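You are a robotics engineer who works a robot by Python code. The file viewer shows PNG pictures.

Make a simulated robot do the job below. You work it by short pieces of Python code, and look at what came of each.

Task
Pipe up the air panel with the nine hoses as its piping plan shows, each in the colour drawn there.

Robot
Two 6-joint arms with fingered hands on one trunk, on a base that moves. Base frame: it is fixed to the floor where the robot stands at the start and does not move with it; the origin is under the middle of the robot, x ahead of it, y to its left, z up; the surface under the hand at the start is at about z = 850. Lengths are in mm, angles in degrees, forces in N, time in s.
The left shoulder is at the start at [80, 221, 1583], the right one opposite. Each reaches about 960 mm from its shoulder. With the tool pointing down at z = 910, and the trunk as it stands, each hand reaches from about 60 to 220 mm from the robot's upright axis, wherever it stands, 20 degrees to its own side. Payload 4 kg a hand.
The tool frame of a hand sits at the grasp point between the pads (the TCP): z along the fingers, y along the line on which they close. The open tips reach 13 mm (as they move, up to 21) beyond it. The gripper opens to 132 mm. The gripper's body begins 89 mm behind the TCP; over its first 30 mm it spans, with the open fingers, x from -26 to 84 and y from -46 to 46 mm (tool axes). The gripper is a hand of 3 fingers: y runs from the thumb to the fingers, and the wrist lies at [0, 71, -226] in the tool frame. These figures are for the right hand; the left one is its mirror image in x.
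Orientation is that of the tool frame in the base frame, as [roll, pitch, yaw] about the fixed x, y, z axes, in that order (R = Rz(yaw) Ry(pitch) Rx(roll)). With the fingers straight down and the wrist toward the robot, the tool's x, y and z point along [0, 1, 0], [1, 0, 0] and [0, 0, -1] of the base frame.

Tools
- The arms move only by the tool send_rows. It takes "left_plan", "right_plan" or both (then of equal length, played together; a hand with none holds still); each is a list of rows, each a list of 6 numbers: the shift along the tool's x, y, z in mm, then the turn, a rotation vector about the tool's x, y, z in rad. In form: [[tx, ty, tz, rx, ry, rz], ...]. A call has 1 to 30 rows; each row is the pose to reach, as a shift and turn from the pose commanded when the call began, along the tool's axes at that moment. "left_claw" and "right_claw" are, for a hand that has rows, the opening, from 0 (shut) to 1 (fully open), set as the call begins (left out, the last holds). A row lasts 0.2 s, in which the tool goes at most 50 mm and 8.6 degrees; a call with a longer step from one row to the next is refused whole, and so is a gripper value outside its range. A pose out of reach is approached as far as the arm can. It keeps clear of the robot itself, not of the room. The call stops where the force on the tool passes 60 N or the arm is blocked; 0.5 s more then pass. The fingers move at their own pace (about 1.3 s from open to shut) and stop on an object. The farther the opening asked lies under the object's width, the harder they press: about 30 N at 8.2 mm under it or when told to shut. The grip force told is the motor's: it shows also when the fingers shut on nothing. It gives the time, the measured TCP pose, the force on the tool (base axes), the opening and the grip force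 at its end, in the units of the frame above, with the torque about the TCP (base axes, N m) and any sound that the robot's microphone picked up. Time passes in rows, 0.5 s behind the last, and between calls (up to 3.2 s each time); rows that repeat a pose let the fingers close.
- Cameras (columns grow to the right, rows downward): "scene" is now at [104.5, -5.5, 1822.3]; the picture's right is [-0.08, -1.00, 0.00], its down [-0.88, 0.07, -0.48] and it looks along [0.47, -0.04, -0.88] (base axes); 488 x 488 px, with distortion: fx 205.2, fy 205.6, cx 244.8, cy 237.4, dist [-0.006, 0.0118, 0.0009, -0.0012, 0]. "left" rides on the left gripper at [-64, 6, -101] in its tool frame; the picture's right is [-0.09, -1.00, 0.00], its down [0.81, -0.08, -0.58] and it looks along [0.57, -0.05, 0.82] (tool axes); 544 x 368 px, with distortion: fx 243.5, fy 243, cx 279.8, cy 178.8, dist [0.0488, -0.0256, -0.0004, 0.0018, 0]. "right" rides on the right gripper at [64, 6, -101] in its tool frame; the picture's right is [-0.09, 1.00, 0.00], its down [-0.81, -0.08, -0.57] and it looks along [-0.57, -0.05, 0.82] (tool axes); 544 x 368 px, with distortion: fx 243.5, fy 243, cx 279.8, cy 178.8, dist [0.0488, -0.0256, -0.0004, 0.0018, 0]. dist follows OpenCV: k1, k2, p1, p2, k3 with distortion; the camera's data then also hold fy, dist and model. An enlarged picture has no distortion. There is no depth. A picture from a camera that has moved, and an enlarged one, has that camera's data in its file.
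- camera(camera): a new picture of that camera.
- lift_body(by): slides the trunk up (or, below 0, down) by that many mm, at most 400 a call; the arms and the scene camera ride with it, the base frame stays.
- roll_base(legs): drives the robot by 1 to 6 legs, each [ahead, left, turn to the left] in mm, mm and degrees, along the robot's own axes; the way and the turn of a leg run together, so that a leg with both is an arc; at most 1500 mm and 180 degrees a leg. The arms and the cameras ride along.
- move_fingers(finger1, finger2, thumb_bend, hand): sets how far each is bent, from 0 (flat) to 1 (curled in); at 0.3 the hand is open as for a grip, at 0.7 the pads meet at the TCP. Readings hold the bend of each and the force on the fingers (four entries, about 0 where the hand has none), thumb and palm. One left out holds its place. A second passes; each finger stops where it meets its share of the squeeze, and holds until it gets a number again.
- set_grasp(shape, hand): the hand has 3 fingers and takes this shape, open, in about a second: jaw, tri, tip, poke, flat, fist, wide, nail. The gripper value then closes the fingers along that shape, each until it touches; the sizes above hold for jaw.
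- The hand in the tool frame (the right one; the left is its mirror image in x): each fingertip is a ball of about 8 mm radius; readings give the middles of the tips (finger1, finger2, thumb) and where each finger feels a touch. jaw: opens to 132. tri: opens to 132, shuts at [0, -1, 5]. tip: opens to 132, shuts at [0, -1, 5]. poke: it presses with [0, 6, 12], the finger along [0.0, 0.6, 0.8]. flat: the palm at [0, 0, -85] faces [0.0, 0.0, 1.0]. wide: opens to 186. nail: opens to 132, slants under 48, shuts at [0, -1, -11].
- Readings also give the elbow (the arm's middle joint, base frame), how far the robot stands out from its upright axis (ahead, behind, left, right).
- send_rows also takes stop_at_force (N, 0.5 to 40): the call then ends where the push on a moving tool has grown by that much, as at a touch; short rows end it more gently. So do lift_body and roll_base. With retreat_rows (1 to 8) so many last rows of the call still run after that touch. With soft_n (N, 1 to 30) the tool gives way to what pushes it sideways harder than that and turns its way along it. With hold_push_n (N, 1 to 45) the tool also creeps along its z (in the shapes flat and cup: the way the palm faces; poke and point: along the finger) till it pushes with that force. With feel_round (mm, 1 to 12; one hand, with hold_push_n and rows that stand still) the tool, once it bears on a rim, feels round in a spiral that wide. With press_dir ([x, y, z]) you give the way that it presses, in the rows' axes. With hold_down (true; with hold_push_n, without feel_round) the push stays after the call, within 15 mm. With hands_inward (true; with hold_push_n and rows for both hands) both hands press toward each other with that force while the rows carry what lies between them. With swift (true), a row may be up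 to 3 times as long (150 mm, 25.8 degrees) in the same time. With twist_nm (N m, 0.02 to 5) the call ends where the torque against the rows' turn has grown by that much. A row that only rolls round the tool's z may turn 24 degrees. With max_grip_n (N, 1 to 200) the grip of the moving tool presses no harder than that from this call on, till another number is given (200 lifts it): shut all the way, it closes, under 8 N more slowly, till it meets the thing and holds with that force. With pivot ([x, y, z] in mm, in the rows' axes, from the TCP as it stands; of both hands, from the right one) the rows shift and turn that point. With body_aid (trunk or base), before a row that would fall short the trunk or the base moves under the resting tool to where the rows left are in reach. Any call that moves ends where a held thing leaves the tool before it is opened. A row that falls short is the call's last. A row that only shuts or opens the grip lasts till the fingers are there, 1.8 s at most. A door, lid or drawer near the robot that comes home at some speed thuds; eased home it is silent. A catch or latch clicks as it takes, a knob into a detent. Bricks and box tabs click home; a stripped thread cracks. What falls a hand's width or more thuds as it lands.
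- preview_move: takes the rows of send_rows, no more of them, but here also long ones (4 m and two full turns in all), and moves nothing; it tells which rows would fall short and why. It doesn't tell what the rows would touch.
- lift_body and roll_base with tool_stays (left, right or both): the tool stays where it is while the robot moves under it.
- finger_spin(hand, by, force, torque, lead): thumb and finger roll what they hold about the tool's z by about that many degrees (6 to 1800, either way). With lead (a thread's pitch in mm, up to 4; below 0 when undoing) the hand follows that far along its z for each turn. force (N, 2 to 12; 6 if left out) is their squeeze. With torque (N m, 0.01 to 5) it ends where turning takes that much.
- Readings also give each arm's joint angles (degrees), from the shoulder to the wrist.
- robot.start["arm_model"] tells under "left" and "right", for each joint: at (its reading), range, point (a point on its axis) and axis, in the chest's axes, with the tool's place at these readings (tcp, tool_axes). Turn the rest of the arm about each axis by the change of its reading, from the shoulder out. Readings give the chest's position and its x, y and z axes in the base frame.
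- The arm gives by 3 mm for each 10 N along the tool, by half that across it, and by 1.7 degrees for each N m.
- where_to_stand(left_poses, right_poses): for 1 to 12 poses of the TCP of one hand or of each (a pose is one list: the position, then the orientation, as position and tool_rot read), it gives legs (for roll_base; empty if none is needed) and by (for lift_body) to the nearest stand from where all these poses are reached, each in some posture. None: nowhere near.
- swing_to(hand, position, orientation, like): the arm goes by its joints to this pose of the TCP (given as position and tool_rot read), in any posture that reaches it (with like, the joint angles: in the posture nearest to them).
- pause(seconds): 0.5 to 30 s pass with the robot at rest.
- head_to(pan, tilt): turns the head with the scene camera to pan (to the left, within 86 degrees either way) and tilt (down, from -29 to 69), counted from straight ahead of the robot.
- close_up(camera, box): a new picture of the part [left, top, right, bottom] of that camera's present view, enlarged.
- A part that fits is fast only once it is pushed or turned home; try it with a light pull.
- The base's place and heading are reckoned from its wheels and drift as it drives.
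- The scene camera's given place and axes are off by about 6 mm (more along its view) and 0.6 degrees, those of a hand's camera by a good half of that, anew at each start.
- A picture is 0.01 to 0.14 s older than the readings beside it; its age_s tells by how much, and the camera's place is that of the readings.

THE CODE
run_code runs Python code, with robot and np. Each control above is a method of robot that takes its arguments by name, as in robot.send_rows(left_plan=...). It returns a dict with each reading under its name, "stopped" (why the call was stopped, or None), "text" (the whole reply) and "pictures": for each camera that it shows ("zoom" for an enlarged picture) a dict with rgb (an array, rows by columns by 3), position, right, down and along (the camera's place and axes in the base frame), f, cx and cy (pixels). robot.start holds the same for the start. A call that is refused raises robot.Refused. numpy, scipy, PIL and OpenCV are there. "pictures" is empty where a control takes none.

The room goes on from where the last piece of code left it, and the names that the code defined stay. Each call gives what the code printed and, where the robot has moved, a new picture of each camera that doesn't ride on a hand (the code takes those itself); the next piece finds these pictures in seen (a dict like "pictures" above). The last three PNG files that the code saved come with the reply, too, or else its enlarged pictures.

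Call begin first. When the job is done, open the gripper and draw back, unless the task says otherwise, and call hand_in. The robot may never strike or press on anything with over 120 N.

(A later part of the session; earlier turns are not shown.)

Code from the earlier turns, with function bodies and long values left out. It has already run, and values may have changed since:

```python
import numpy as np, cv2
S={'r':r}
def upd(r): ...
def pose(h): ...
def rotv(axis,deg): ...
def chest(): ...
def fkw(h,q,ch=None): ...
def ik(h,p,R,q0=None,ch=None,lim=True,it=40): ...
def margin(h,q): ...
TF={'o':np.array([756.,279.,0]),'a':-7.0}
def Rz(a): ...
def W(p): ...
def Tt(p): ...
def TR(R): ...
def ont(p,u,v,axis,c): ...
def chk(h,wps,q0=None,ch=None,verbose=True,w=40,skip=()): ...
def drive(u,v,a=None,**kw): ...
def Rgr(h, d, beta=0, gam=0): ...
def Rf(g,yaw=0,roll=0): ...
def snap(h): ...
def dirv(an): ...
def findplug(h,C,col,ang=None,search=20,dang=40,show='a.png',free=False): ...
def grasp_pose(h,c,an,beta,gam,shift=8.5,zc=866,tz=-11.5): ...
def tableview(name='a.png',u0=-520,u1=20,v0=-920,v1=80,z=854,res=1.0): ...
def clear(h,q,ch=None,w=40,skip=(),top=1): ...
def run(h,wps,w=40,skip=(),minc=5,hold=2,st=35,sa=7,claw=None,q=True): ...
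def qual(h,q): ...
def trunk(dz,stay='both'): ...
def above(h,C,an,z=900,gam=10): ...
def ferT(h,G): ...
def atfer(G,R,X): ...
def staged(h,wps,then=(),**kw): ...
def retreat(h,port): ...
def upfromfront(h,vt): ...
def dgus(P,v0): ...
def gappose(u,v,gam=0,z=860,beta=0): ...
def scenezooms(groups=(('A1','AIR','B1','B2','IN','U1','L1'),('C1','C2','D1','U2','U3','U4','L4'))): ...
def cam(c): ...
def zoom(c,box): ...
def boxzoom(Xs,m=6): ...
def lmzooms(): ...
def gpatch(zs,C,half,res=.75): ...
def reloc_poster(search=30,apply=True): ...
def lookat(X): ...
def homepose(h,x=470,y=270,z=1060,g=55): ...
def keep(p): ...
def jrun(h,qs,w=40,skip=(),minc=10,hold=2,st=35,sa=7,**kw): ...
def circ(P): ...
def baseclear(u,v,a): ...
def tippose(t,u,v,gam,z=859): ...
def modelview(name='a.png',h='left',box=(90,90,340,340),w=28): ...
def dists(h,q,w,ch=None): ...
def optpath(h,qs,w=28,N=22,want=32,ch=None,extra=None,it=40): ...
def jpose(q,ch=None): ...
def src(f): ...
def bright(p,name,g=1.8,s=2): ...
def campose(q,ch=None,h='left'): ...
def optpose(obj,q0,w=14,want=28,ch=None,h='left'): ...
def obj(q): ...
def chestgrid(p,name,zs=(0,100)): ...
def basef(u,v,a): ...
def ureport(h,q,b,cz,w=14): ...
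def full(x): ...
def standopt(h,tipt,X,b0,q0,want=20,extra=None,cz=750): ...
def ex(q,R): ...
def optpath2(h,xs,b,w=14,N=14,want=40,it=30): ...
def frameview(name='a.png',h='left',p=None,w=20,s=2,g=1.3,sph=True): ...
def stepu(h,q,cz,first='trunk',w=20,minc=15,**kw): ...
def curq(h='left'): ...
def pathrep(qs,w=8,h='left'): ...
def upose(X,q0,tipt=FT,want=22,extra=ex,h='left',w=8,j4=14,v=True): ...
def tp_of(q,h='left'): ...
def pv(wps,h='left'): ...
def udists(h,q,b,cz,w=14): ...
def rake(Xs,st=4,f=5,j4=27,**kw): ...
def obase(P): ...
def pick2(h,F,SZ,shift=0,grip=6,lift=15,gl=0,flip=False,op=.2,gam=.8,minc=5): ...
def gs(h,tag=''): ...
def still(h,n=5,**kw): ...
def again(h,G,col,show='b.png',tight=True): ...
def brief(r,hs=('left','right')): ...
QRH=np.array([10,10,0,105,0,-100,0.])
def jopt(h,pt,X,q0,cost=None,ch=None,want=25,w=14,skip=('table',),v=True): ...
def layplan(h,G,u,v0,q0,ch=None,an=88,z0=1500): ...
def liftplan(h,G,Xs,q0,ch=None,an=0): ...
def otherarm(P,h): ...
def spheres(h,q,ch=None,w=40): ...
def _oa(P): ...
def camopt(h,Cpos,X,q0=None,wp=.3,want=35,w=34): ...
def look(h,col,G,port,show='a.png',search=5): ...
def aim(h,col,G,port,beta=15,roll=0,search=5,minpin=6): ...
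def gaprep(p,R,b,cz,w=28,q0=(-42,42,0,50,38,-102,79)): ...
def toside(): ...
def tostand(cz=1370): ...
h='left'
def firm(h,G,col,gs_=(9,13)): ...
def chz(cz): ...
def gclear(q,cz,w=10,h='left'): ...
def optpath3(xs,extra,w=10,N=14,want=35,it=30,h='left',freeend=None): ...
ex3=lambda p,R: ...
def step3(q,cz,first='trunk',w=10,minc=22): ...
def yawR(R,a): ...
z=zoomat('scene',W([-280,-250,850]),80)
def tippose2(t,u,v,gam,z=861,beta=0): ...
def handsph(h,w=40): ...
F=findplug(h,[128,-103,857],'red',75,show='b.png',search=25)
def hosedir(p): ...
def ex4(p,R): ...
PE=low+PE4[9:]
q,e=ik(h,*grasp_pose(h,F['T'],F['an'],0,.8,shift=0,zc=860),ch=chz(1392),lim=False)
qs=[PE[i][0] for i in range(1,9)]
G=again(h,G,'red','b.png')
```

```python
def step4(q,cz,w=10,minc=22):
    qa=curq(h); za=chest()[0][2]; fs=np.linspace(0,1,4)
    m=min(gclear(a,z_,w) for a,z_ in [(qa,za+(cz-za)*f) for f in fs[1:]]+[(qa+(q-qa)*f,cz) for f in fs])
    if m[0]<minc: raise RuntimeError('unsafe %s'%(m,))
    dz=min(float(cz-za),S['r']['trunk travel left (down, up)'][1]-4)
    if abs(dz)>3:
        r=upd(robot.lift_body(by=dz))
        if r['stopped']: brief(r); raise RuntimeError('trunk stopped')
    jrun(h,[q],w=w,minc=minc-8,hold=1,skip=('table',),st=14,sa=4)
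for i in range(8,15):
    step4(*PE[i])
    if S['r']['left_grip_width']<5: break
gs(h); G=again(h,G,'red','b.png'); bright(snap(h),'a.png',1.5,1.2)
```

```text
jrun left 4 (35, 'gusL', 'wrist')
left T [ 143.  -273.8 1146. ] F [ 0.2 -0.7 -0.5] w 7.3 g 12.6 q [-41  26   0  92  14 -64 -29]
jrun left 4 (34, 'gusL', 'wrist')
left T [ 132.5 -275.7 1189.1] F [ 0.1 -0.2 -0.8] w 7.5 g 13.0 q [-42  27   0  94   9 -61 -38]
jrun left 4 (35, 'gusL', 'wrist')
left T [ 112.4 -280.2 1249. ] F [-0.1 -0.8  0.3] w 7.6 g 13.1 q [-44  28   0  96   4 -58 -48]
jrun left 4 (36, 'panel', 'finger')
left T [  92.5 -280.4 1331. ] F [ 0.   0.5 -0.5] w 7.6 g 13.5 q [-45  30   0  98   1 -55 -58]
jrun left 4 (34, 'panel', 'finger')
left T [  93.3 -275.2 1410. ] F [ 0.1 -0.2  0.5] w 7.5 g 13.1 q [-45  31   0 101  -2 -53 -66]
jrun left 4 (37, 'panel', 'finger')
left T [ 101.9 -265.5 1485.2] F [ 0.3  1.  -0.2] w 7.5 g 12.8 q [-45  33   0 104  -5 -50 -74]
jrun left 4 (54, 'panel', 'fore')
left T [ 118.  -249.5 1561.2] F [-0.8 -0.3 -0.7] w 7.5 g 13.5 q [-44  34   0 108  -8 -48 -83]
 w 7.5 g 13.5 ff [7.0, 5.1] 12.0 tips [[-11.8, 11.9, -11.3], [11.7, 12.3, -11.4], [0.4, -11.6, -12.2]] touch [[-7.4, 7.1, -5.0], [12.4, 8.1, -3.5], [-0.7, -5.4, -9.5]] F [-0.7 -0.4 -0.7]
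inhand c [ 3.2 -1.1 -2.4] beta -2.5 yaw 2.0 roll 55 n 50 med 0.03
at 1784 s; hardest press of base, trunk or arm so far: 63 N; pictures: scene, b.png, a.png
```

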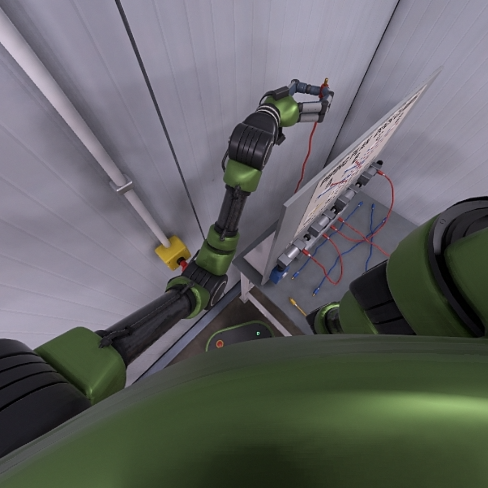

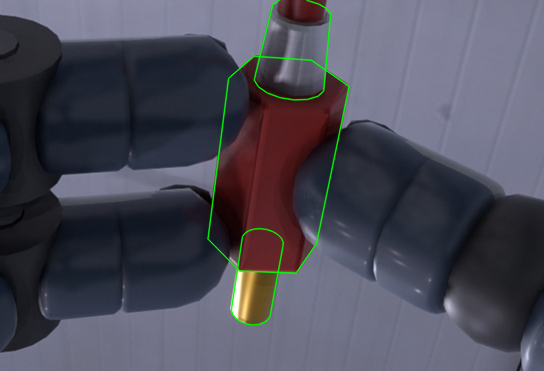

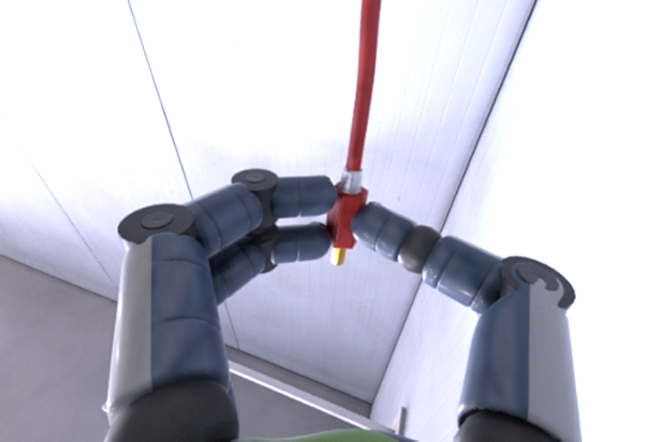

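```python
tp,tR=pose(h); R2=tR@rotv([0,1,0],0); print(TR(tR).round(2))
wps=[(W([125,-200,1800]),R2),(W([115,-150,2160]),R2),(W([-90,-160,2165]),yawR(R2,-16))]
q,m,e,j,cl=chk(h,wps,w=10); pv(wps)
assert m>4 and cl[0]>28 and e<1
r=run(h,wps[:2],w=10,st=16,sa=1.5,minc=28,hold=3); gs(h)
upd(robot.head_to(pan=-20,tilt=12)); z=cam('scene'); bright(z,'a.png',1.1,2)
```

```text
[[ 0.  -0.9 -0.3]
 [ 0.1  0.3 -0.9]
 [ 1.  -0.   0.1]]
left [ 125. -200. 1800.] q [-40.5  63.1   0.  108.4  -2.9 -76.6 -87.5] margin 35 err 0.0 jump 3 (65, 'estop', 'elbow')
left [ 115. -150. 2160.] q [-39.4 120.6   0.   51.4  -1.7 -77.  -87.7] margin 3 err 0.0 jump 8 (75, 'panel', 'fore')
left [ -90. -160. 2165.] q [-60.5 121.8   0.   49.6  -6.9 -76.5 -86.9] margin 2 err 0.0 jump 2 (98, 'conduit', 'elbow')
every row is in reach
Traceback (most recent call last):
  File "code240", line 4, in <module>
    assert m>4 and cl[0]>28 and e<1
           ^^^^^^^^^^^^^^^^^^^^^^^^
AssertionError
at 1788 s; hardest press of base, trunk or arm so far: 63 N; pictures: scene
```

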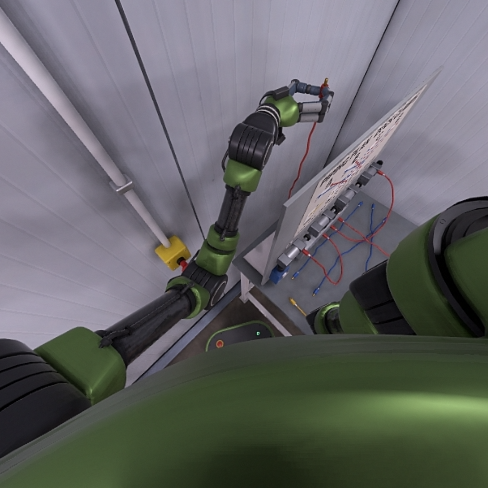

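```python
R2=tR@rotv([0,1,0],10); print(TR(R2)[:,2])
wps=[(W([125,-200,1800]),tR),(W([115,-150,2155]),R2),(W([-90,-160,2160]),yawR(R2,-16))]
q,m,e,j,cl=chk(h,wps,w=10)
assert m>4 and cl[0]>28 and e<1
r=run(h,wps[:2],w=10,st=16,sa=1.5,minc=28,hold=3); gs(h)
upd(robot.head_to(pan=-20,tilt=12)); z=cam('scene'); bright(z,'a.png',1.1,2)
```

```text
[-0.3 -0.9  0.3]
left [ 125. -200. 1800.] q [-40.5  63.1   0.  108.4  -2.9 -76.6 -87.5] margin 35 err 0.0 jump 3 (65, 'estop', 'elbow')
left [ 115. -150. 2155.] q [-39.9 111.8   0.   64.3  -3.  -73.6 -81.2] margin 12 err 0.0 jump 5 (75, 'panel', 'fore')
left [ -90. -160. 2160.] q [-60.9 112.8   0.   63.   -8.1 -73.3 -80.8] margin 11 err 0.0 jump 2 (101, 'conduit', 'elbow')
 w 6.9 g 12.2 ff [7.4, 5.1] 12.3 tips [[-11.8, 11.9, -11.3], [11.7, 12.3, -11.4], [0.4, -11.6, -12.2]] touch [[-8.4, 7.1, -3.9], [12.4, 7.4, -4.8], [-0.1, -5.4, -9.0]] F [-0.2 -0.5 -0.3]
at 1803 s; hardest press of base, trunk or arm so far: 63 N; pictures: scene, a.png
```

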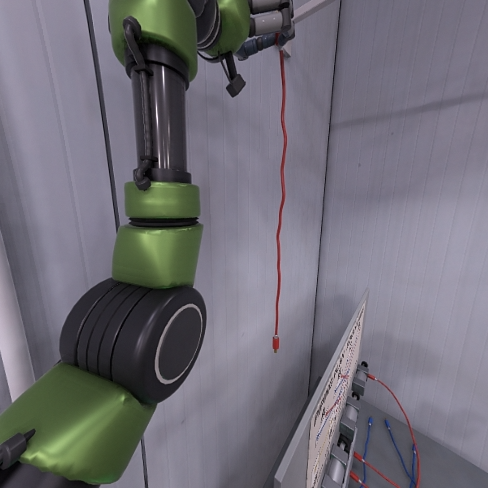

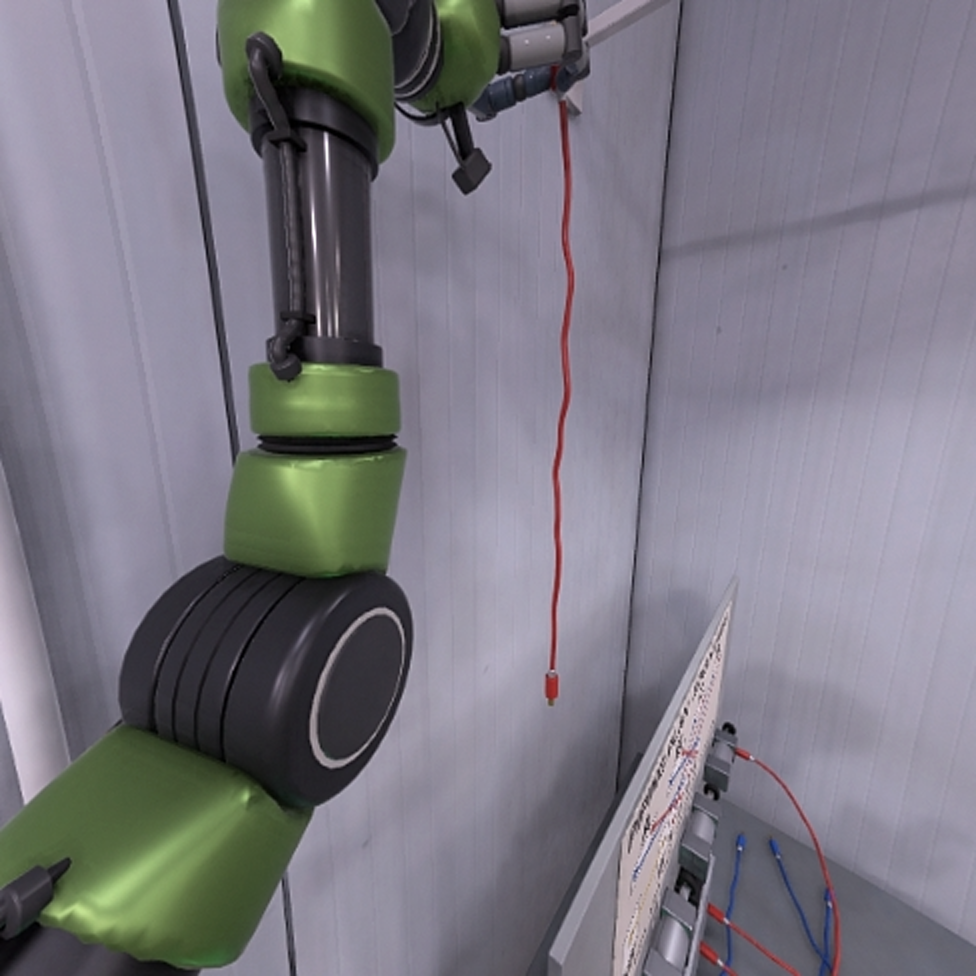

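```python
print(ont(z,551/2,708/2,1,-165)); r=run(h,wps[2:],w=10,st=12,sa=1.5,minc=28,hold=2); upd(robot.head_to(pan=-25,tilt=40))
drive(-433,340,stop_at_force=8); drive(-850,345,stop_at_force=8); gs(h)
qc=jopt(h,np.zeros(3),Tt(pose(h)[0])*[1,1,0]+[120,0,1560],np.array([-44,34,0,108,-8,-48,-83.]),lambda q,R:np.r_[(R[:,0]-[0,0,1])*40,q[4]*.05],want=45,w=10)
print([clear(h,curq()+(qc-curq())*f,w=10) for f in np.linspace(0,1,5)])
```

```text
[ 107.6 -165.  1520.5]
base [-429.6  340.   -31.2] None [396.0, 290.0, 314.0, 827.0]
base [-846.7  345.   -31.8] None [397.0, 290.0, 315.0, 826.0]
 w 6.7 g 13.2 ff [6.4, 6.2] 12.6 tips [[-11.8, 11.9, -11.3], [11.7, 12.3, -11.4], [0.5, -11.1, -11.6]] touch [[-9.0, 7.2, -3.9], [11.2, 6.7, -4.0], [0.2, -5.5, -8.6]] F [ 0.7 -0.4 -0.4]
q [-48.  27.   0. 128.  -2. -65. -89.] pt [-629. -119. 1560.] z [-0.46, -0.89, 0.0] x [0.0, 0.0, 1.0] (178, 'arm', 'wrist')
[(199, 'arm', 'up'), (130, 'arm', 'elbow'), (123, 'arm', 'elbow'), (159, 'arm', 'fore'), (178, 'arm', 'wrist')]
at 1823 s; hardest press of base, trunk or arm so far: 63 N; pictures: scene
```

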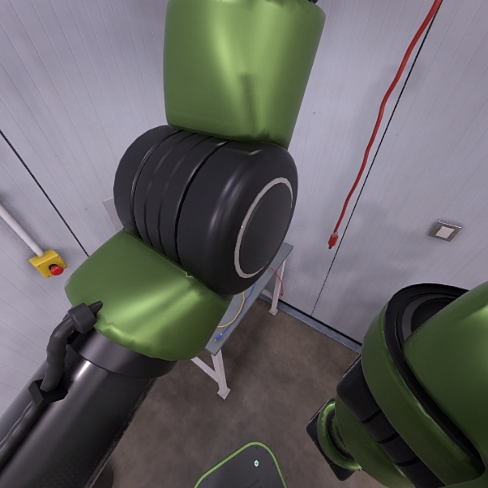

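```python
qc=np.array([-20,33,0,128,0,-70,-89.]); print(Tt(fkw(h,qc)[0]),TR(fkw(h,qc)[1])[:,0])
r=jrun(h,[np.array([-48,70,0,100,-4,-70,-86.]),qc],w=10,minc=40,st=20,sa=3); gs(h)
drive(-1030,340,-31); jrun('right',[QRH],w=34,minc=30); drive(-1030,340,0); lookat([0,-400,1250]); reloc_poster(); brief(S['r']); gs(h)
```

```text
[-361.7  -33.1 1604.8] [-0.  0.  1.]
jrun left 40 (147, 'arm', 'elbow')
left T [-356.2  -39.6 1603.5] F [-0.5 -0.3 -1.4] w 6.5 g 12.9 q [-20  33   0 128   0 -69 -89]
 w 6.5 g 12.9 ff [6.7, 5.6] 12.3 tips [[-11.8, 11.9, -11.3], [11.7, 12.3, -11.4], [0.1, -11.9, -12.2]] touch [[-9.1, 7.4, -3.5], [11.8, 6.9, -3.9], [0.0, -6.0, -8.9]] F [-0.   0.2 -0.8]
base [-1029.2   341.5   -30.8] None [658.0, 290.0, 310.0, 827.0]
jrun right 22 (257, 'arm', 'up')
right T [-635.9 -265.4 1144.3] F [-0.8  0.4 -0.2] w 33.8 g 0.2 q [  10   10    0  106    0 -100    0]
base [-1025.5   338.5    -0.9] None [676.0, 290.0, 314.0, 346.0]
poster n 14 shift [-0.09, -9.62, -0.71] med 0.19
left T [-418.4  259.8 1605.3] F [ 0.5 -0.6 -1. ] w 7.3 g 13.1 q [-20  33   0 128   0 -70 -89]
right T [-393.2   10.8 1144.6] F [-0.4  0.2  0.1] w 33.8 g 0.1 q [  10   10    0  106    0 -100    0]
 w 7.3 g 13.1 ff [6.9, 5.4] 12.3 tips [[-11.8, 11.9, -11.3], [11.7, 12.3, -11.4], [-0.4, -12.3, -12.3]] touch [[-8.6, 6.5, -4.4], [10.6, 6.9, -3.3], [-0.5, -5.8, -8.4]] F [-0.1  0.2 -0.7]
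at 1848 s; hardest press of base, trunk or arm so far: 63 N; pictures: scene, 1530_zoom.png, 1532_zoom.png
```

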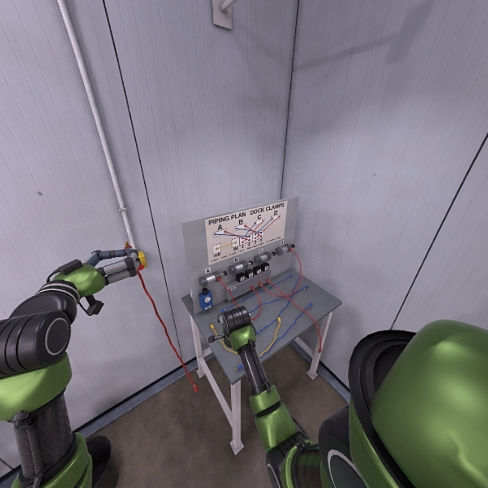

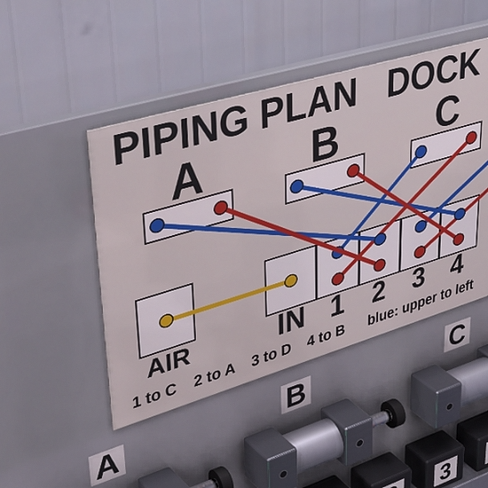

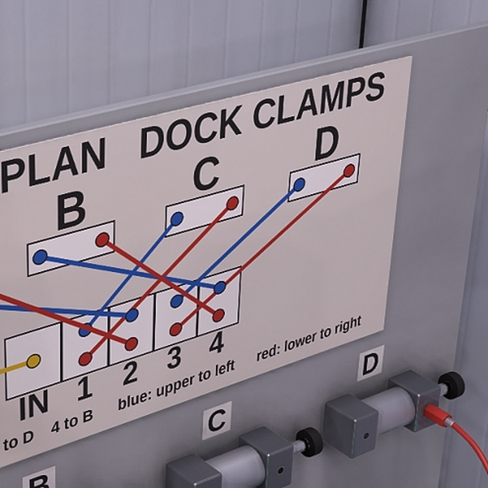

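```python
drive(-1000,-360,0); lookat([0,-400,1100]); reloc_poster(); run('right',[(W([-300,-780,1130]),Rf(65,0))],w=34); drive(-880,-380,tool_stays='right'); reloc_poster(); print(ferT(h,G)); gs(h)
def layplan2(h,G,u,v0,q0,ch=None,z0=1500):
    fer=G['ct']-23*G['Rt'][:,0]; out=[]
    for s,th,dn in((0,90,0),(.17,85,0),(.34,78,0),(.5,65,0),(.66,50,.02),(.8,32,.15),(.91,15,.5),(1,3,1)):
        X=np.array([u,v0+(42-v0)*s,z0-(z0-880)*s]); d=np.array([0,np.cos(np.radians(th)),np.sin(np.radians(th))])
        def cost(q,R): return np.r_[(R@G['Rt'][:,0]-d)*45,(R[2,2]+1)*50*dn,max(0,q[5]+25)*3,q[4]*.04]
        q0=jopt(h,fer,X,q0,cost,ch); out.append(q0)
    return out
LP=layplan2(h,G,-285,-510,curq(),chz(1480))
```

```text
base [-1009.8  -348.5    -1.8] None [676.0, 290.0, 314.0, 345.0]
poster n 4 shift [-1.41, 6.14, -0.25] med 0.04
base [-883.1 -381.1   -1.5] None [659.0, 290.0, 311.0, 441.0]
poster n 6 shift [-1.97, -0.61, -0.07] med 0.06
[-264.6 -468.  1585.1]
 w 6.9 g 12.9 ff [7.6, 4.9] 12.5 tips [[-11.8, 11.9, -11.3], [11.7, 12.3, -11.4], [-0.4, -12.3, -12.3]] touch [[-7.9, 7.6, -4.4], [12.2, 6.4, -4.5], [-0.5, -5.9, -8.9]] F [0.8 0.1 0.1]
q [-24.  39.   0. 126.   1. -78. -90.] pt [-285. -510. 1500.] z [0.4, -0.92, -0.04] x [0.05, -0.02, 1.0] (251, 'panel', 'finger')
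q [-16.  17.   0. 134.   1. -64. -86.] pt [-285. -416. 1395.] z [0.54, -0.84, 0.03] x [0.05, 0.07, 1.0] (258, 'panel', 'finger')
q [ -6.  -2.   0. 133.   1. -43. -79.] pt [-285. -322. 1289.] z [0.68, -0.73, 0.11] x [0.06, 0.2, 0.98] (266, 'panel', 'finger')
q [  4. -13.   0. 123.   3. -25. -67.] pt [-285. -234. 1190.] z [0.8, -0.56, 0.21] x [0.06, 0.42, 0.9] (242, 'cyl', 'finger')
q [ 11. -16.   0. 114. -10. -25. -41.] pt [-285. -146. 1091.] z [0.94, -0.29, 0.16] x [0.07, 0.66, 0.75] (186, 'body', 'elbow')
q [  5.   1.   0. 109. -27. -94. -13.] pt [-285.  -68. 1004.] z [0.79, 0.28, -0.55] x [0.02, 0.88, 0.48] (177, 'apron', 'finger')
q [  17.   14.    0.   89.  -14. -107.  -19.] pt [-285.   -8.  936.] z [0.53, 0.17, -0.83] x [0.0, 0.98, 0.2] (115, 'apron', 'finger')
q [  25.   28.    0.   60.   -9. -107.  -25.] pt [-285.   42.  880.] z [0.33, 0.01, -0.94] x [-0.01, 1.0, 0.0] (92, 'apron', 'finger')
at 1864 s; hardest press of base, trunk or arm so far: 63 N; pictures: scene, 1540_zoom.png, 1544_zoom.png, 1546_zoom.png
```

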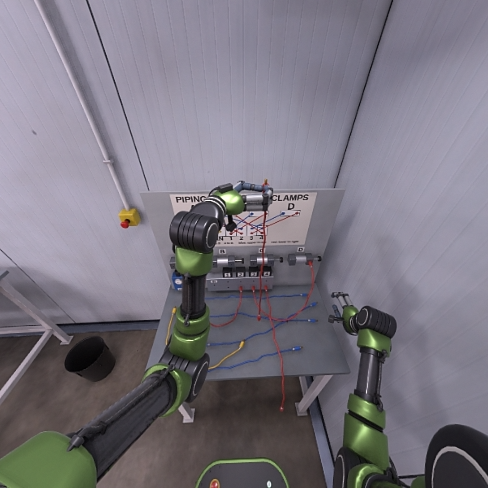

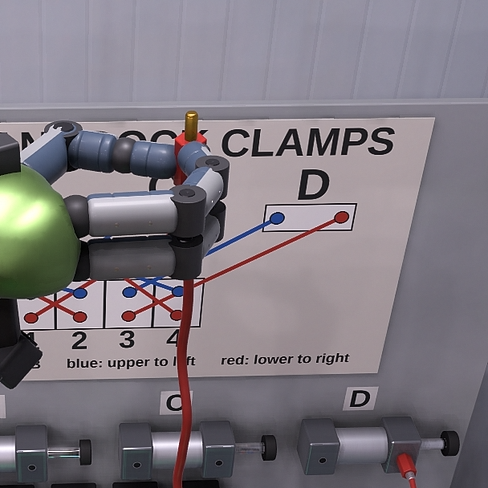

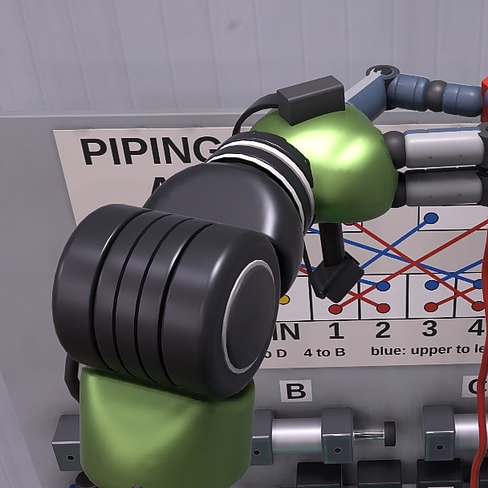

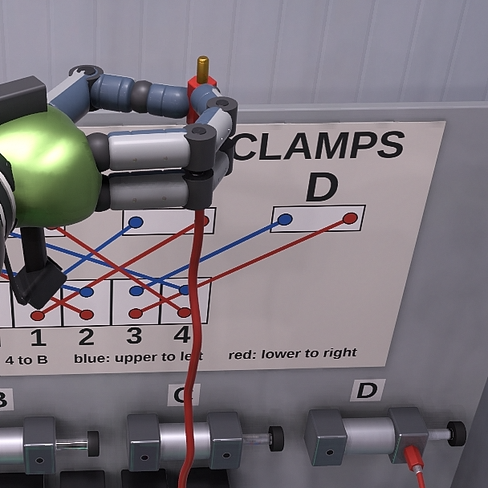

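```python
trunk(1480-chest()[0][2]); print(chest()[0][2]); LP=layplan2(h,G,-285,-510,curq())
print([Tt(fkw(h,LP[4]+(LP[5]-LP[4])*f)[0]).round() for f in(.25,.5,.75)])
r=jrun(h,LP,w=10,minc=30,st=18,sa=5); gs(h); G=again(h,G,'red'); tableview(u0=-560,v1=130)
```

```text
1481.9
q [-24.  39.   0. 126.   1. -78. -90.] pt [-285. -510. 1500.] z [0.4, -0.92, -0.04] x [0.05, -0.03, 1.0] (253, 'panel', 'finger')
q [-16.  17.   0. 134.   1. -63. -86.] pt [-285. -416. 1395.] z [0.54, -0.84, 0.03] x [0.05, 0.07, 1.0] (259, 'panel', 'finger')
q [ -6.  -2.   0. 133.   1. -42. -79.] pt [-285. -322. 1289.] z [0.68, -0.73, 0.11] x [0.06, 0.2, 0.98] (267, 'panel', 'finger')
q [  4. -13.   0. 123.   1. -25. -66.] pt [-285. -234. 1190.] z [0.8, -0.56, 0.21] x [0.06, 0.42, 0.9] (242, 'body', 'elbow')
q [ 10. -16.   0. 113. -11. -25. -40.] pt [-285. -146. 1091.] z [0.95, -0.28, 0.16] x [0.07, 0.66, 0.75] (185, 'body', 'elbow')
q [  4.   1.   0. 109. -27. -95. -13.] pt [-285.  -68. 1004.] z [0.78, 0.29, -0.56] x [0.02, 0.88, 0.48] (177, 'apron', 'finger')
q [  17.   14.    0.   89.  -14. -107.  -19.] pt [-285.   -8.  936.] z [0.53, 0.17, -0.83] x [0.0, 0.98, 0.2] (115, 'apron', 'finger')
q [  25.   29.    0.   59.   -9. -107.  -24.] pt [-285.   42.  880.] z [0.32, 0.01, -0.95] x [-0.01, 1.0, 0.0] (92, 'apron', 'finger')
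[array([-270., -116., 1074.]), array([-263.,  -95., 1045.]), array([-270.,  -72., 1025.])]
jrun left 66 (46, 'table', 'finger')
left T [-277.5 -474.2 1472.2] F [-0.2 -0.3 -0.1] w 0.2 g 13.1 q [-21  30   0 129   1 -71 -88]
  stopped: stopped in row 12 (left hand): the held thing left the tool; the commanded pose is now the measured one ['heard: thud', 'stopped in row 12 (left hand): the held thing left the tool; the commanded pose is now the measured one']
Traceback (most recent call last):
  File "code245", line 3, in <module>
    r=jrun(h,LP,w=10,minc=30,st=18,sa=5); gs(h); G=again(h,G,'red'); tableview(u0=-560,v1=130)
  File "code112", line 15, in jrun
    if r['stopped'] or 'out of reach' in r['text']: brief(r,(h,)); raise RuntimeError('stopped')
                                                                   ^^^^^^^^^^^^^^^^^^^^^^^^^^^^^
RuntimeError: stopped
at 1873 s; hardest press of base, trunk or arm so far: 63 N; pictures: scene
```

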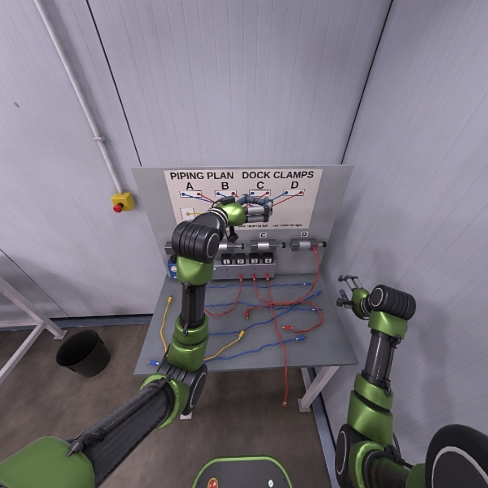

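```python
still(h,2,left_claw=.35); r=jrun(h,[np.array([10,15,0,125,0,-85,-30.]),np.array([28,10,0,105,0,-90,0.])],w=46,minc=30); trunk(1582-chest()[0][2]); lookat([0,-400,1100]); reloc_poster(); tableview(u0=-560,v1=130)
```

```text
jrun left 24 (176, 'table', 'finger')
left T [-254.6  108.6 1069.1] F [-1.1  0.7 -0.1] w 46.0 g 0.0 q [ 28  10   0 105   0 -90   0]
poster n 14 shift [-0.3, -0.05, 0.01] med 0.06
at 1888 s; hardest press of base, trunk or arm so far: 63 N; pictures: scene, a.png
```

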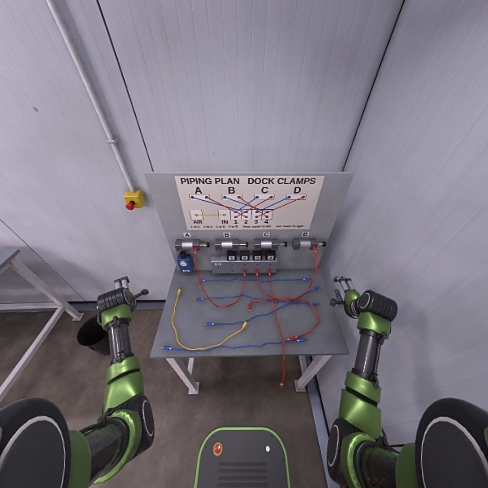

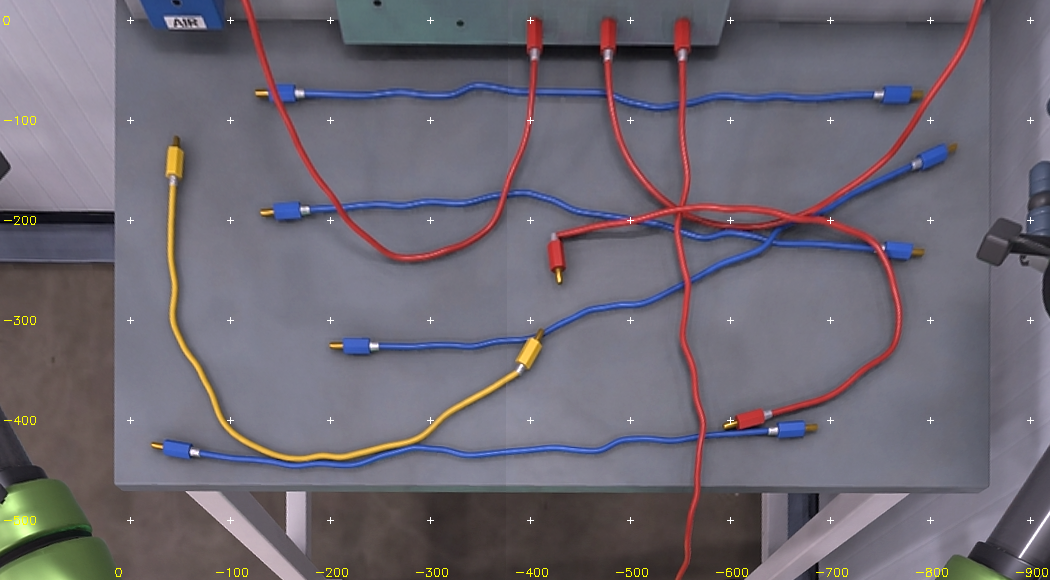

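```python
run('right',[(W([-260,-785,1110]),Rf(70,0))],w=34); drive(-745,-400,0,tool_stays='both'); reloc_poster()
C=np.array([-237,-427,857.]); gp,gR=grasp_pose(h,C,185,0,.8,shift=0,zc=860)
for cz in(1582,1500,1420):
    for q0 in([-20,10,0,90,0,-90,100],[-20,10,0,90,0,-90,-100]):
        q,e=ik(h,gp,gR,q0=q0,ch=chz(cz),lim=False); print(cz,np.round(q),round(e,1),round(qual(h,q)))
```

```text
base [-748.7 -398.3    0. ] None [517.0, 290.0, 530.0, 444.0]
poster n 14 shift [-2.71, -0.07, -0.1] med 0.09
1582 [-23.  20.   0.  48.  43. -55.  97.] 0.0 20
1582 [ -23.   20.    0.   48.   43.  -55. -263.] 0.0 -91
1500 [-23.  14.   0.  71.  37. -68. 109.] 0.0 34
1500 [ -23.   14.    0.   71.   37.  -68. -251.] 0.0 -79
1420 [-23.  12.   0.  86.  35. -80. 117.] 0.0 35
1420 [ -23.   12.    0.   86.   35.  -80. -243.] 0.0 -71
at 1894 s; hardest press of base, trunk or arm so far: 63 N; pictures: scene, 1567_zoom.png, 1569_zoom.png
```

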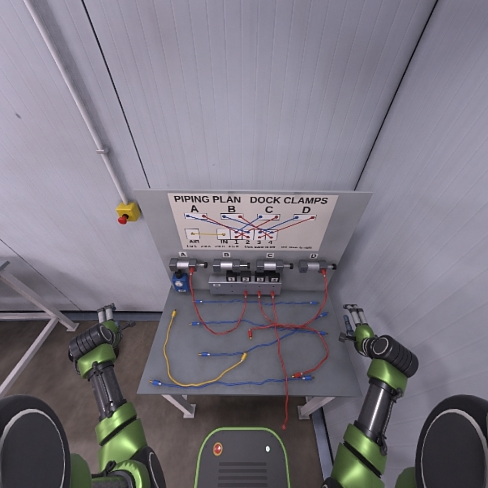

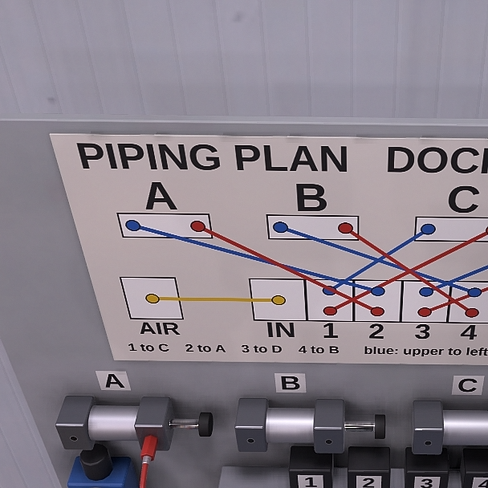

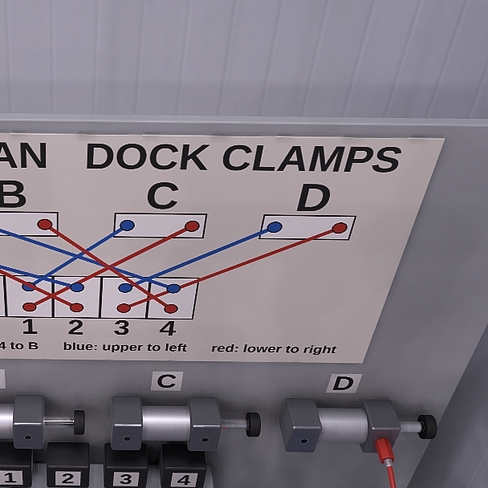

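```python
still(h,2,left_claw=.25); r=staged(h,[(W([-290,-200,1050]),Rgr(h,dirv(135),0,15)),above(h,C,185,z=905,gam=3)],then=[(gp,gR)],w=34,hold=3)
F=findplug(h,C,'red',185,show='b.png'); F['col']='red'; bright(snap(h),'a.png',1.1,1.5)
```

```text
staged [1580. 1580. 1580.] [-10, -10, 20]
Traceback (most recent call last):
  File "code248", line 1, in <module>
    still(h,2,left_claw=.25); r=staged(h,[(W([-290,-200,1050]),Rgr(h,dirv(135),0,15)),above(h,C,185,z=905,gam=3)],then=[(gp,gR)],w=34,hold=3)
                                ~~~~~~^^^^^^^^^^^^^^^^^^^^^^^^^^^^^^^^^^^^^^^^^^^^^^^^^^^^^^^^^^^^^^^^^^^^^^^^^^^^^^^^^^^^^^^^^^^^^^^^^^^^^^^
  File "code95", line 29, in staged
    if v>900: raise RuntimeError('no staged plan')
              ^^^^^^^^^^^^^^^^^^^^^^^^^^^^^^^^^^^^
RuntimeError: no staged plan
at 1895 s; hardest press of base, trunk or arm so far: 63 N; pictures: scene
```

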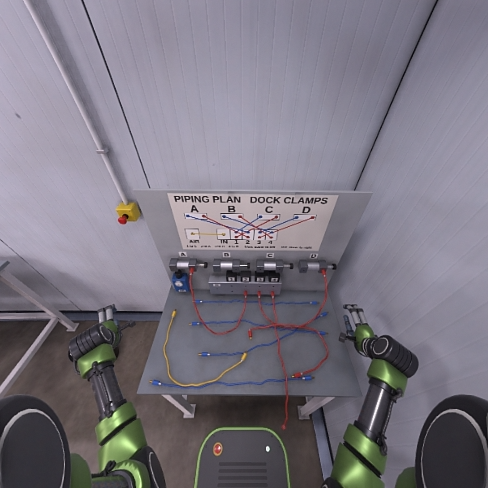

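```python
def qof(h,p,R,q0=None,ch=None):
    c,Cc=ch or chest(); q,e=ik(h,p,R,q0=curq(h) if q0 is None else q0,ch=(c+pose(h)[0]-fkw(h,curq(h))[0],Cc),lim=False)
    if e>1 or margin(h,q)<2: raise RuntimeError('no ik %s %.1f'%(np.round(q),e))
    return q
def goto(h,wps,w=34,minc=8,q0=None,show=False,**kw):
    qs=[]; q=curq(h) if q0 is None else np.array(q0,float)
    for x in wps: q=qof(h,*x,q0=q) if isinstance(x,tuple) else np.array(x,float); qs.append(q)
    if show:
        for a,b in zip([curq(h)]+qs,qs): print(np.round(b),[Tt(fkw(h,a+(b-a)*f)[0]).round().tolist() for f in(.33,.67)])
    return jrun(h,qs,w=w,minc=minc,**kw)
r=goto(h,[(W([-250,-427,1000]),Rgr(h,dirv(185),0,3)),above(h,C,185,z=905,gam=3)],show=True,hold=3,st=30)
F=findplug(h,C,'red',185,show='b.png'); F['col']='red'; bright(snap(h),'a.png',1.1,1.5)
```

```text
[-25.  11.   0.  87.  32. -79. 119.] [[-166.0, -18.0, 1048.0], [-156.0, -214.0, 1012.0]]
[-25.  15.   0.  66.  35. -65. 109.] [[-246.0, -431.0, 970.0], [-241.0, -431.0, 937.0]]
jrun left 30 (58, 'table', 'tip')
left T [-236.6 -427.7  905.7] F [-0.1 -0.1 -0.7] w 33.6 g 0.0 q [-25  15   0  66  35 -65 108]
plug red coarse 0.81 [-237.3 -426.6  858. ] rpy [  -0.4    1.4 -173. ] n 106 34 med 0.06
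at 1903 s; hardest press of base, trunk or arm so far: 63 N; pictures: scene, b.png, a.png
```

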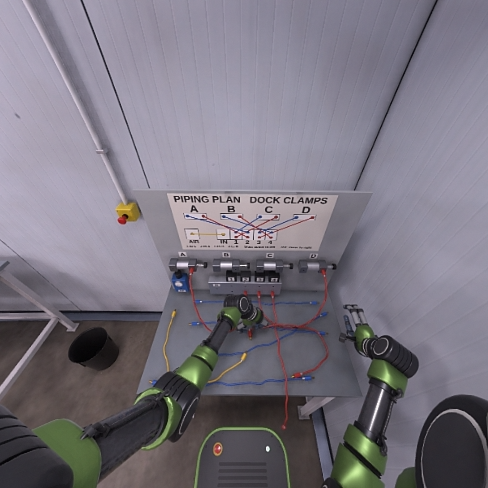

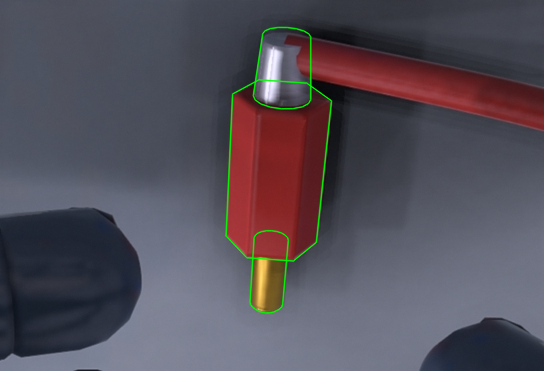

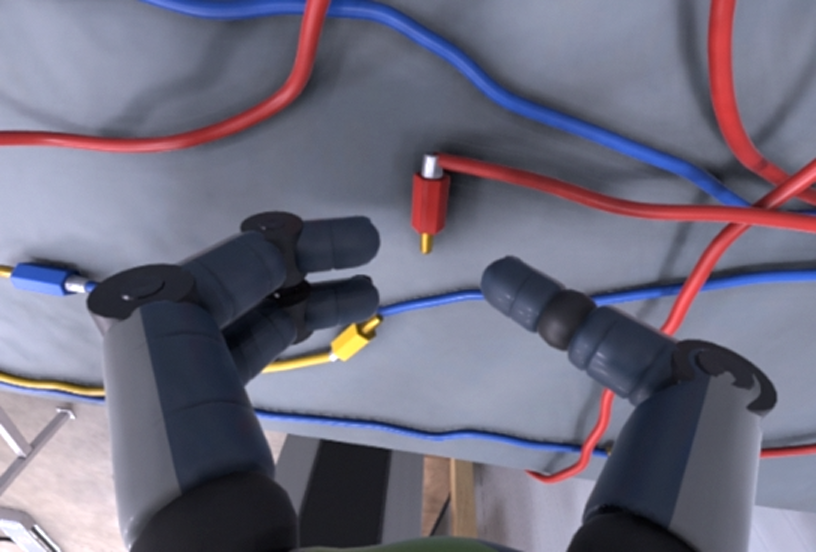

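```python
G=pick2(h,F,850,shift=0,minc=8); G=firm(h,G,'red')
def horizplan(h,G,Xs,q0,ans,ch=None,down=20):
    fer=G['ct']-23*G['Rt'][:,0]; out=[]
    for X,an in zip(Xs,ans):
        def cost(q,R): a=R@G['Rt'][:,0]; return np.r_[a[2]*60,(R[2,2]+1)*down,(a-dirv(an))*25,max(0,q[5]+28)*3,q[4]*.03]
        q0=jopt(h,fer,np.array(X,float),q0,cost,ch); out.append(q0)
    return out
LP=horizplan(h,G,[(-225,-450,960),(-250,-520,1120),(-290,-580,1300),(-300,-540,1530)],curq(),[170,130,90,70])
```

```text
down: tips z [859.6 859.2 860.6] mid err [ 1.  -2.6]
shut w 11.4 g 4.8 ff [2.4, 2.3] 5.0 tips [[-11.2, 13.3, -10.6], [11.7, 13.6, -10.4], [-0.1, -14.8, -12.1]] touch [[-11.7, 7.8, -8.8], [11.5, 7.4, -7.9], [0.4, -8.4, -8.8]] F [-0.5  0.2  3. ]
lift w 8.8 g 6.1 ff [2.5, 1.9] 4.0 tips [[-11.8, 11.6, -10.6], [12.4, 11.8, -10.8], [0.0, -12.3, -13.2]] touch [[-10.5, 6.5, -5.2], [9.4, 5.3, -4.4], [0.1, -6.2, -9.2]] F [ 0.4  0.  -0.2]
inhand c [ 1.8 -0.9 -3.7] beta 0.7 yaw -0.1 roll 2 n 52 26 med 0.04 sd [0.6 0.1 0.7 2.4 0.7 0.3]
g9 w 8.2 g 8.9 ff [4.3, 3.4] 6.9 tips [[-11.8, 11.6, -10.6], [12.5, 12.4, -10.3], [0.0, -12.3, -13.2]] touch [[-9.2, 7.0, -5.3], [10.5, 6.1, -4.1], [0.0, -5.3, -9.1]] F [-0.1  0.  -0.2]
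g13 w 7.3 g 12.9 ff [5.9, 5.3] 10.5 tips [[-11.8, 11.6, -10.6], [12.5, 12.4, -10.3], [0.5, -11.2, -13.1]] touch [[-10.0, 7.3, -4.1], [9.7, 6.1, -3.9], [0.3, -5.5, -9.5]] F [-0.1  0.2 -0. ]
inhand c [ 1.9 -0.9 -3.5] beta 0.7 yaw -0.2 roll 5 n 53 med 0.06
wait w 6.7 g 12.7 ff [6.0, 5.2] 10.8 tips [[-12.2, 10.5, -11.5], [12.2, 10.8, -11.6], [0.0, -13.1, -11.4]] touch [[-10.3, 6.2, -3.5], [10.1, 6.5, -3.8], [-0.4, -7.7, -9.7]] F [-0.   0.2 -0.1]
inhand c [ 1.7 -2.  -3.1] beta 1.5 yaw -0.2 roll 56 n 52 med 0.04
q [-27.  17.   0.  72.  33. -81. 105.] pt [-225. -450.  960.] z [-0.01, 0.11, -0.99] x [-0.98, 0.17, 0.03] (117, 'cyl', 'cam')
q [ -25.   23.    0.   83.   60. -107.   99.] pt [-250. -520. 1120.] z [-0.17, -0.24, -0.95] x [-0.82, 0.57, 0.0] (145, 'panel', 'wrist')
q [ -25.   32.    0.   83.   98. -107.  117.] pt [-290. -580. 1300.] z [-0.53, -0.55, -0.65] x [-0.73, 0.68, 0.02] (113, 'panel', 'wrist')
q [ -23.   50.    0.   74.  133. -107.  142.] pt [-300. -540. 1530.] z [-0.87, -0.39, -0.32] x [-0.42, 0.91, 0.04] (68, 'panel', 'wrist')
at 1919 s; hardest press of base, trunk or arm so far: 63 N; pictures: scene, b.png, a.png
```

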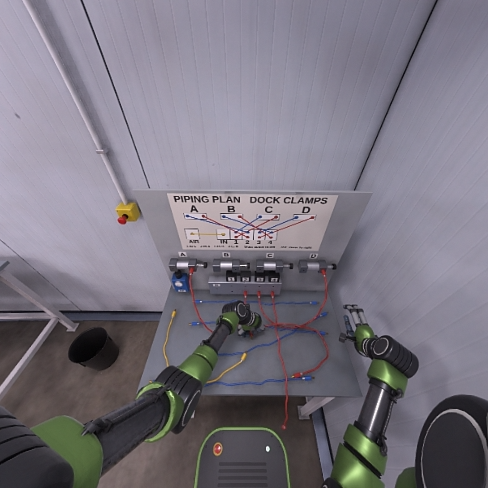

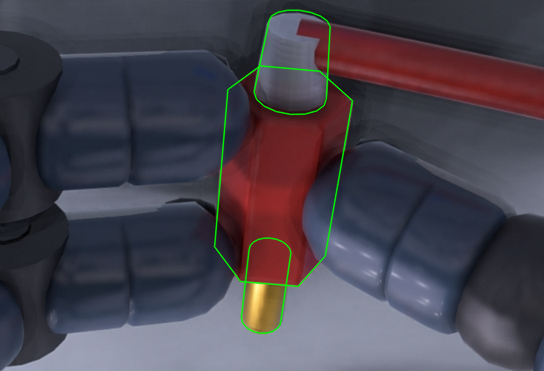

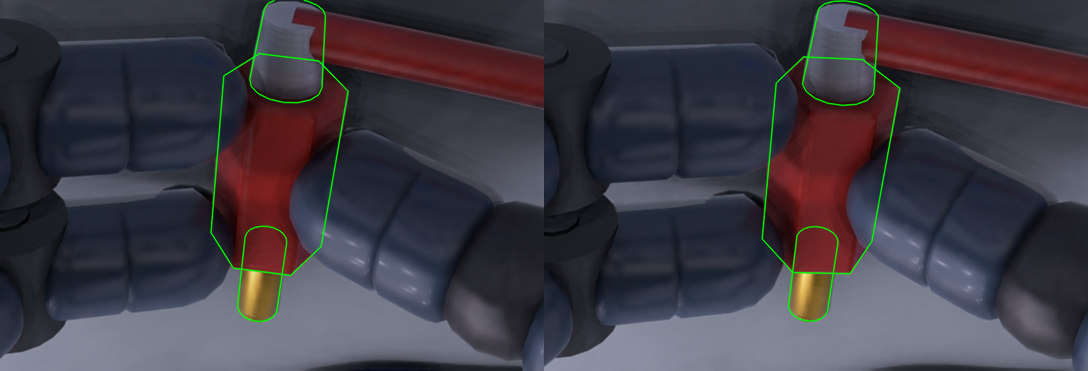

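```python
def ferpose(h,G,X,an,gam=4): R=Rgr(h,dirv(an),0,gam); return atfer(G,R,X),R
wps=[ferpose(h,G,[-245,-410,915],165),ferpose(h,G,[-295,-320,930],125),ferpose(h,G,[-305,-200,925],100,6)]
chk(h,wps,w=10); r=goto(h,wps,w=10,st=12,sa=5,stop_at_force=3); gs(h); tableview(u0=-560,v1=130)
```

```text
left [-265.  -402.4  911.5] q [-22.7  12.2   0.   70.4  36.4 -79.8  91.6] margin 35 err 0.0 jump 5 (24, 'table', 'tip')
left [-305.5 -301.3  926.5] q [ -13.     6.1    0.    80.8   27.7 -110.7   52.1] margin 4 err 0.0 jump 5 (65, 'table', 'tip')
left [-306.5 -178.6  921.5] q [   0.8    4.6    0.    82.1    5.8 -120.4   10.3] margin -5 err 0.0 jump 7 (72, 'table', 'finger')
Traceback (most recent call last):
  File "code251", line 3, in <module>
    chk(h,wps,w=10); r=goto(h,wps,w=10,st=12,sa=5,stop_at_force=3); gs(h); tableview(u0=-560,v1=130)
                       ~~~~^^^^^^^^^^^^^^^^^^^^^^^^^^^^^^^^^^^^^^^
  File "code249", line 7, in goto
    for x in wps: q=qof(h,*x,q0=q) if isinstance(x,tuple) else np.array(x,float); qs.append(q)
                    ~~~^^^^^^^^^^^
  File "code249", line 3, in qof
    if e>1 or margin(h,q)<2: raise RuntimeError('no ik %s %.1f'%(np.round(q),e))
                             ^^^^^^^^^^^^^^^^^^^^^^^^^^^^^^^^^^^^^^^^^^^^^^^^^^^
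RuntimeError: no ik [   1.    4.    0.   83.    6. -121.   10.] 0.0
at 1919 s; hardest press of base, trunk or arm so far: 63 N; pictures: none, as the robot has not moved
```

```python
wps=[ferpose(h,G,[-245,-410,915],165),ferpose(h,G,[-295,-320,930],125,10),ferpose(h,G,[-300,-200,925],100,20)]
r=goto(h,wps,w=10,st=12,sa=5,stop_at_force=3); gs(h); tableview(u0=-560,v1=130)
```

```text
jrun left 29 (22, 'table', 'tip')
left T [-300.5 -175.9  922.2] F [ 0.   0.8 -0.2] w 7.3 g 12.8 q [   0   -4    0   93    4 -109   10]
 w 7.3 g 12.8 ff [6.7, 5.2] 11.3 tips [[-12.2, 10.5, -11.5], [12.2, 10.8, -11.6], [-0.3, -12.0, -11.9]] touch [[-9.2, 6.0, -3.9], [10.7, 6.5, -4.1], [0.0, -7.1, -8.9]] F [ 0.1  0.3 -0.4]
at 1932 s; hardest press of base, trunk or arm so far: 63 N; pictures: scene, a.png
```

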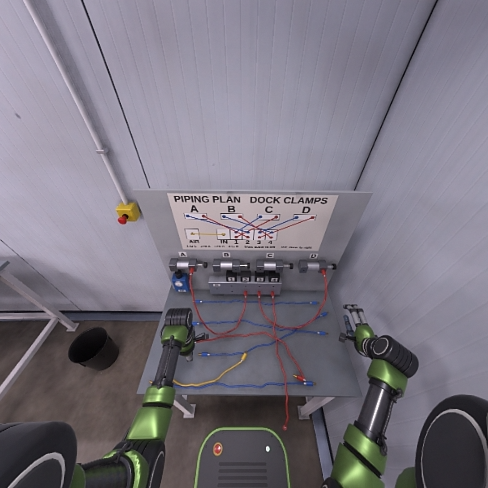

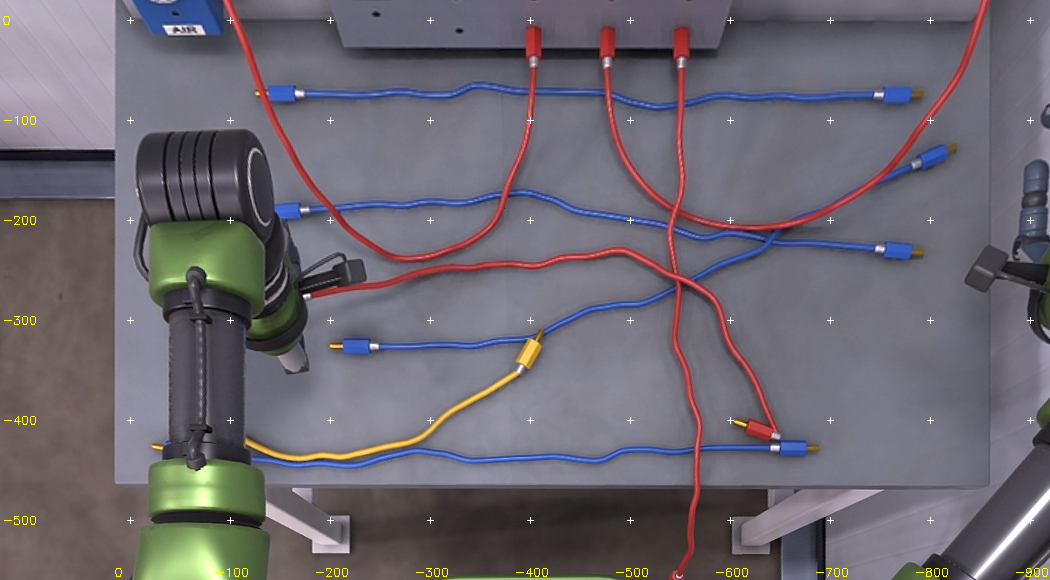

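```python
wps=[ferpose(h,G,[-280,-70,915],92,18),ferpose(h,G,[-270,48,880],88,10)]
r=goto(h,wps,w=10,st=12,sa=5,stop_at_force=3); gs(h); tableview(u0=-560,v1=130)
```

```text
jrun left 24 (35, 'table', 'finger')
left T [-265.6   68.   878.1] F [-0.1  0.4  0.8] w 7.3 g 12.6 q [ 29  22   0  51 -15 -99 -31]
 w 7.3 g 12.6 ff [6.8, 5.2] 11.3 tips [[-12.2, 10.5, -11.5], [12.2, 10.8, -11.6], [-0.3, -12.0, -11.9]] touch [[-8.5, 5.7, -3.2], [10.8, 6.4, -4.1], [-0.2, -7.0, -9.1]] F [ 0.2  0.1 -0.2]
at 1944 s; hardest press of base, trunk or arm so far: 63 N; pictures: scene, a.png
```

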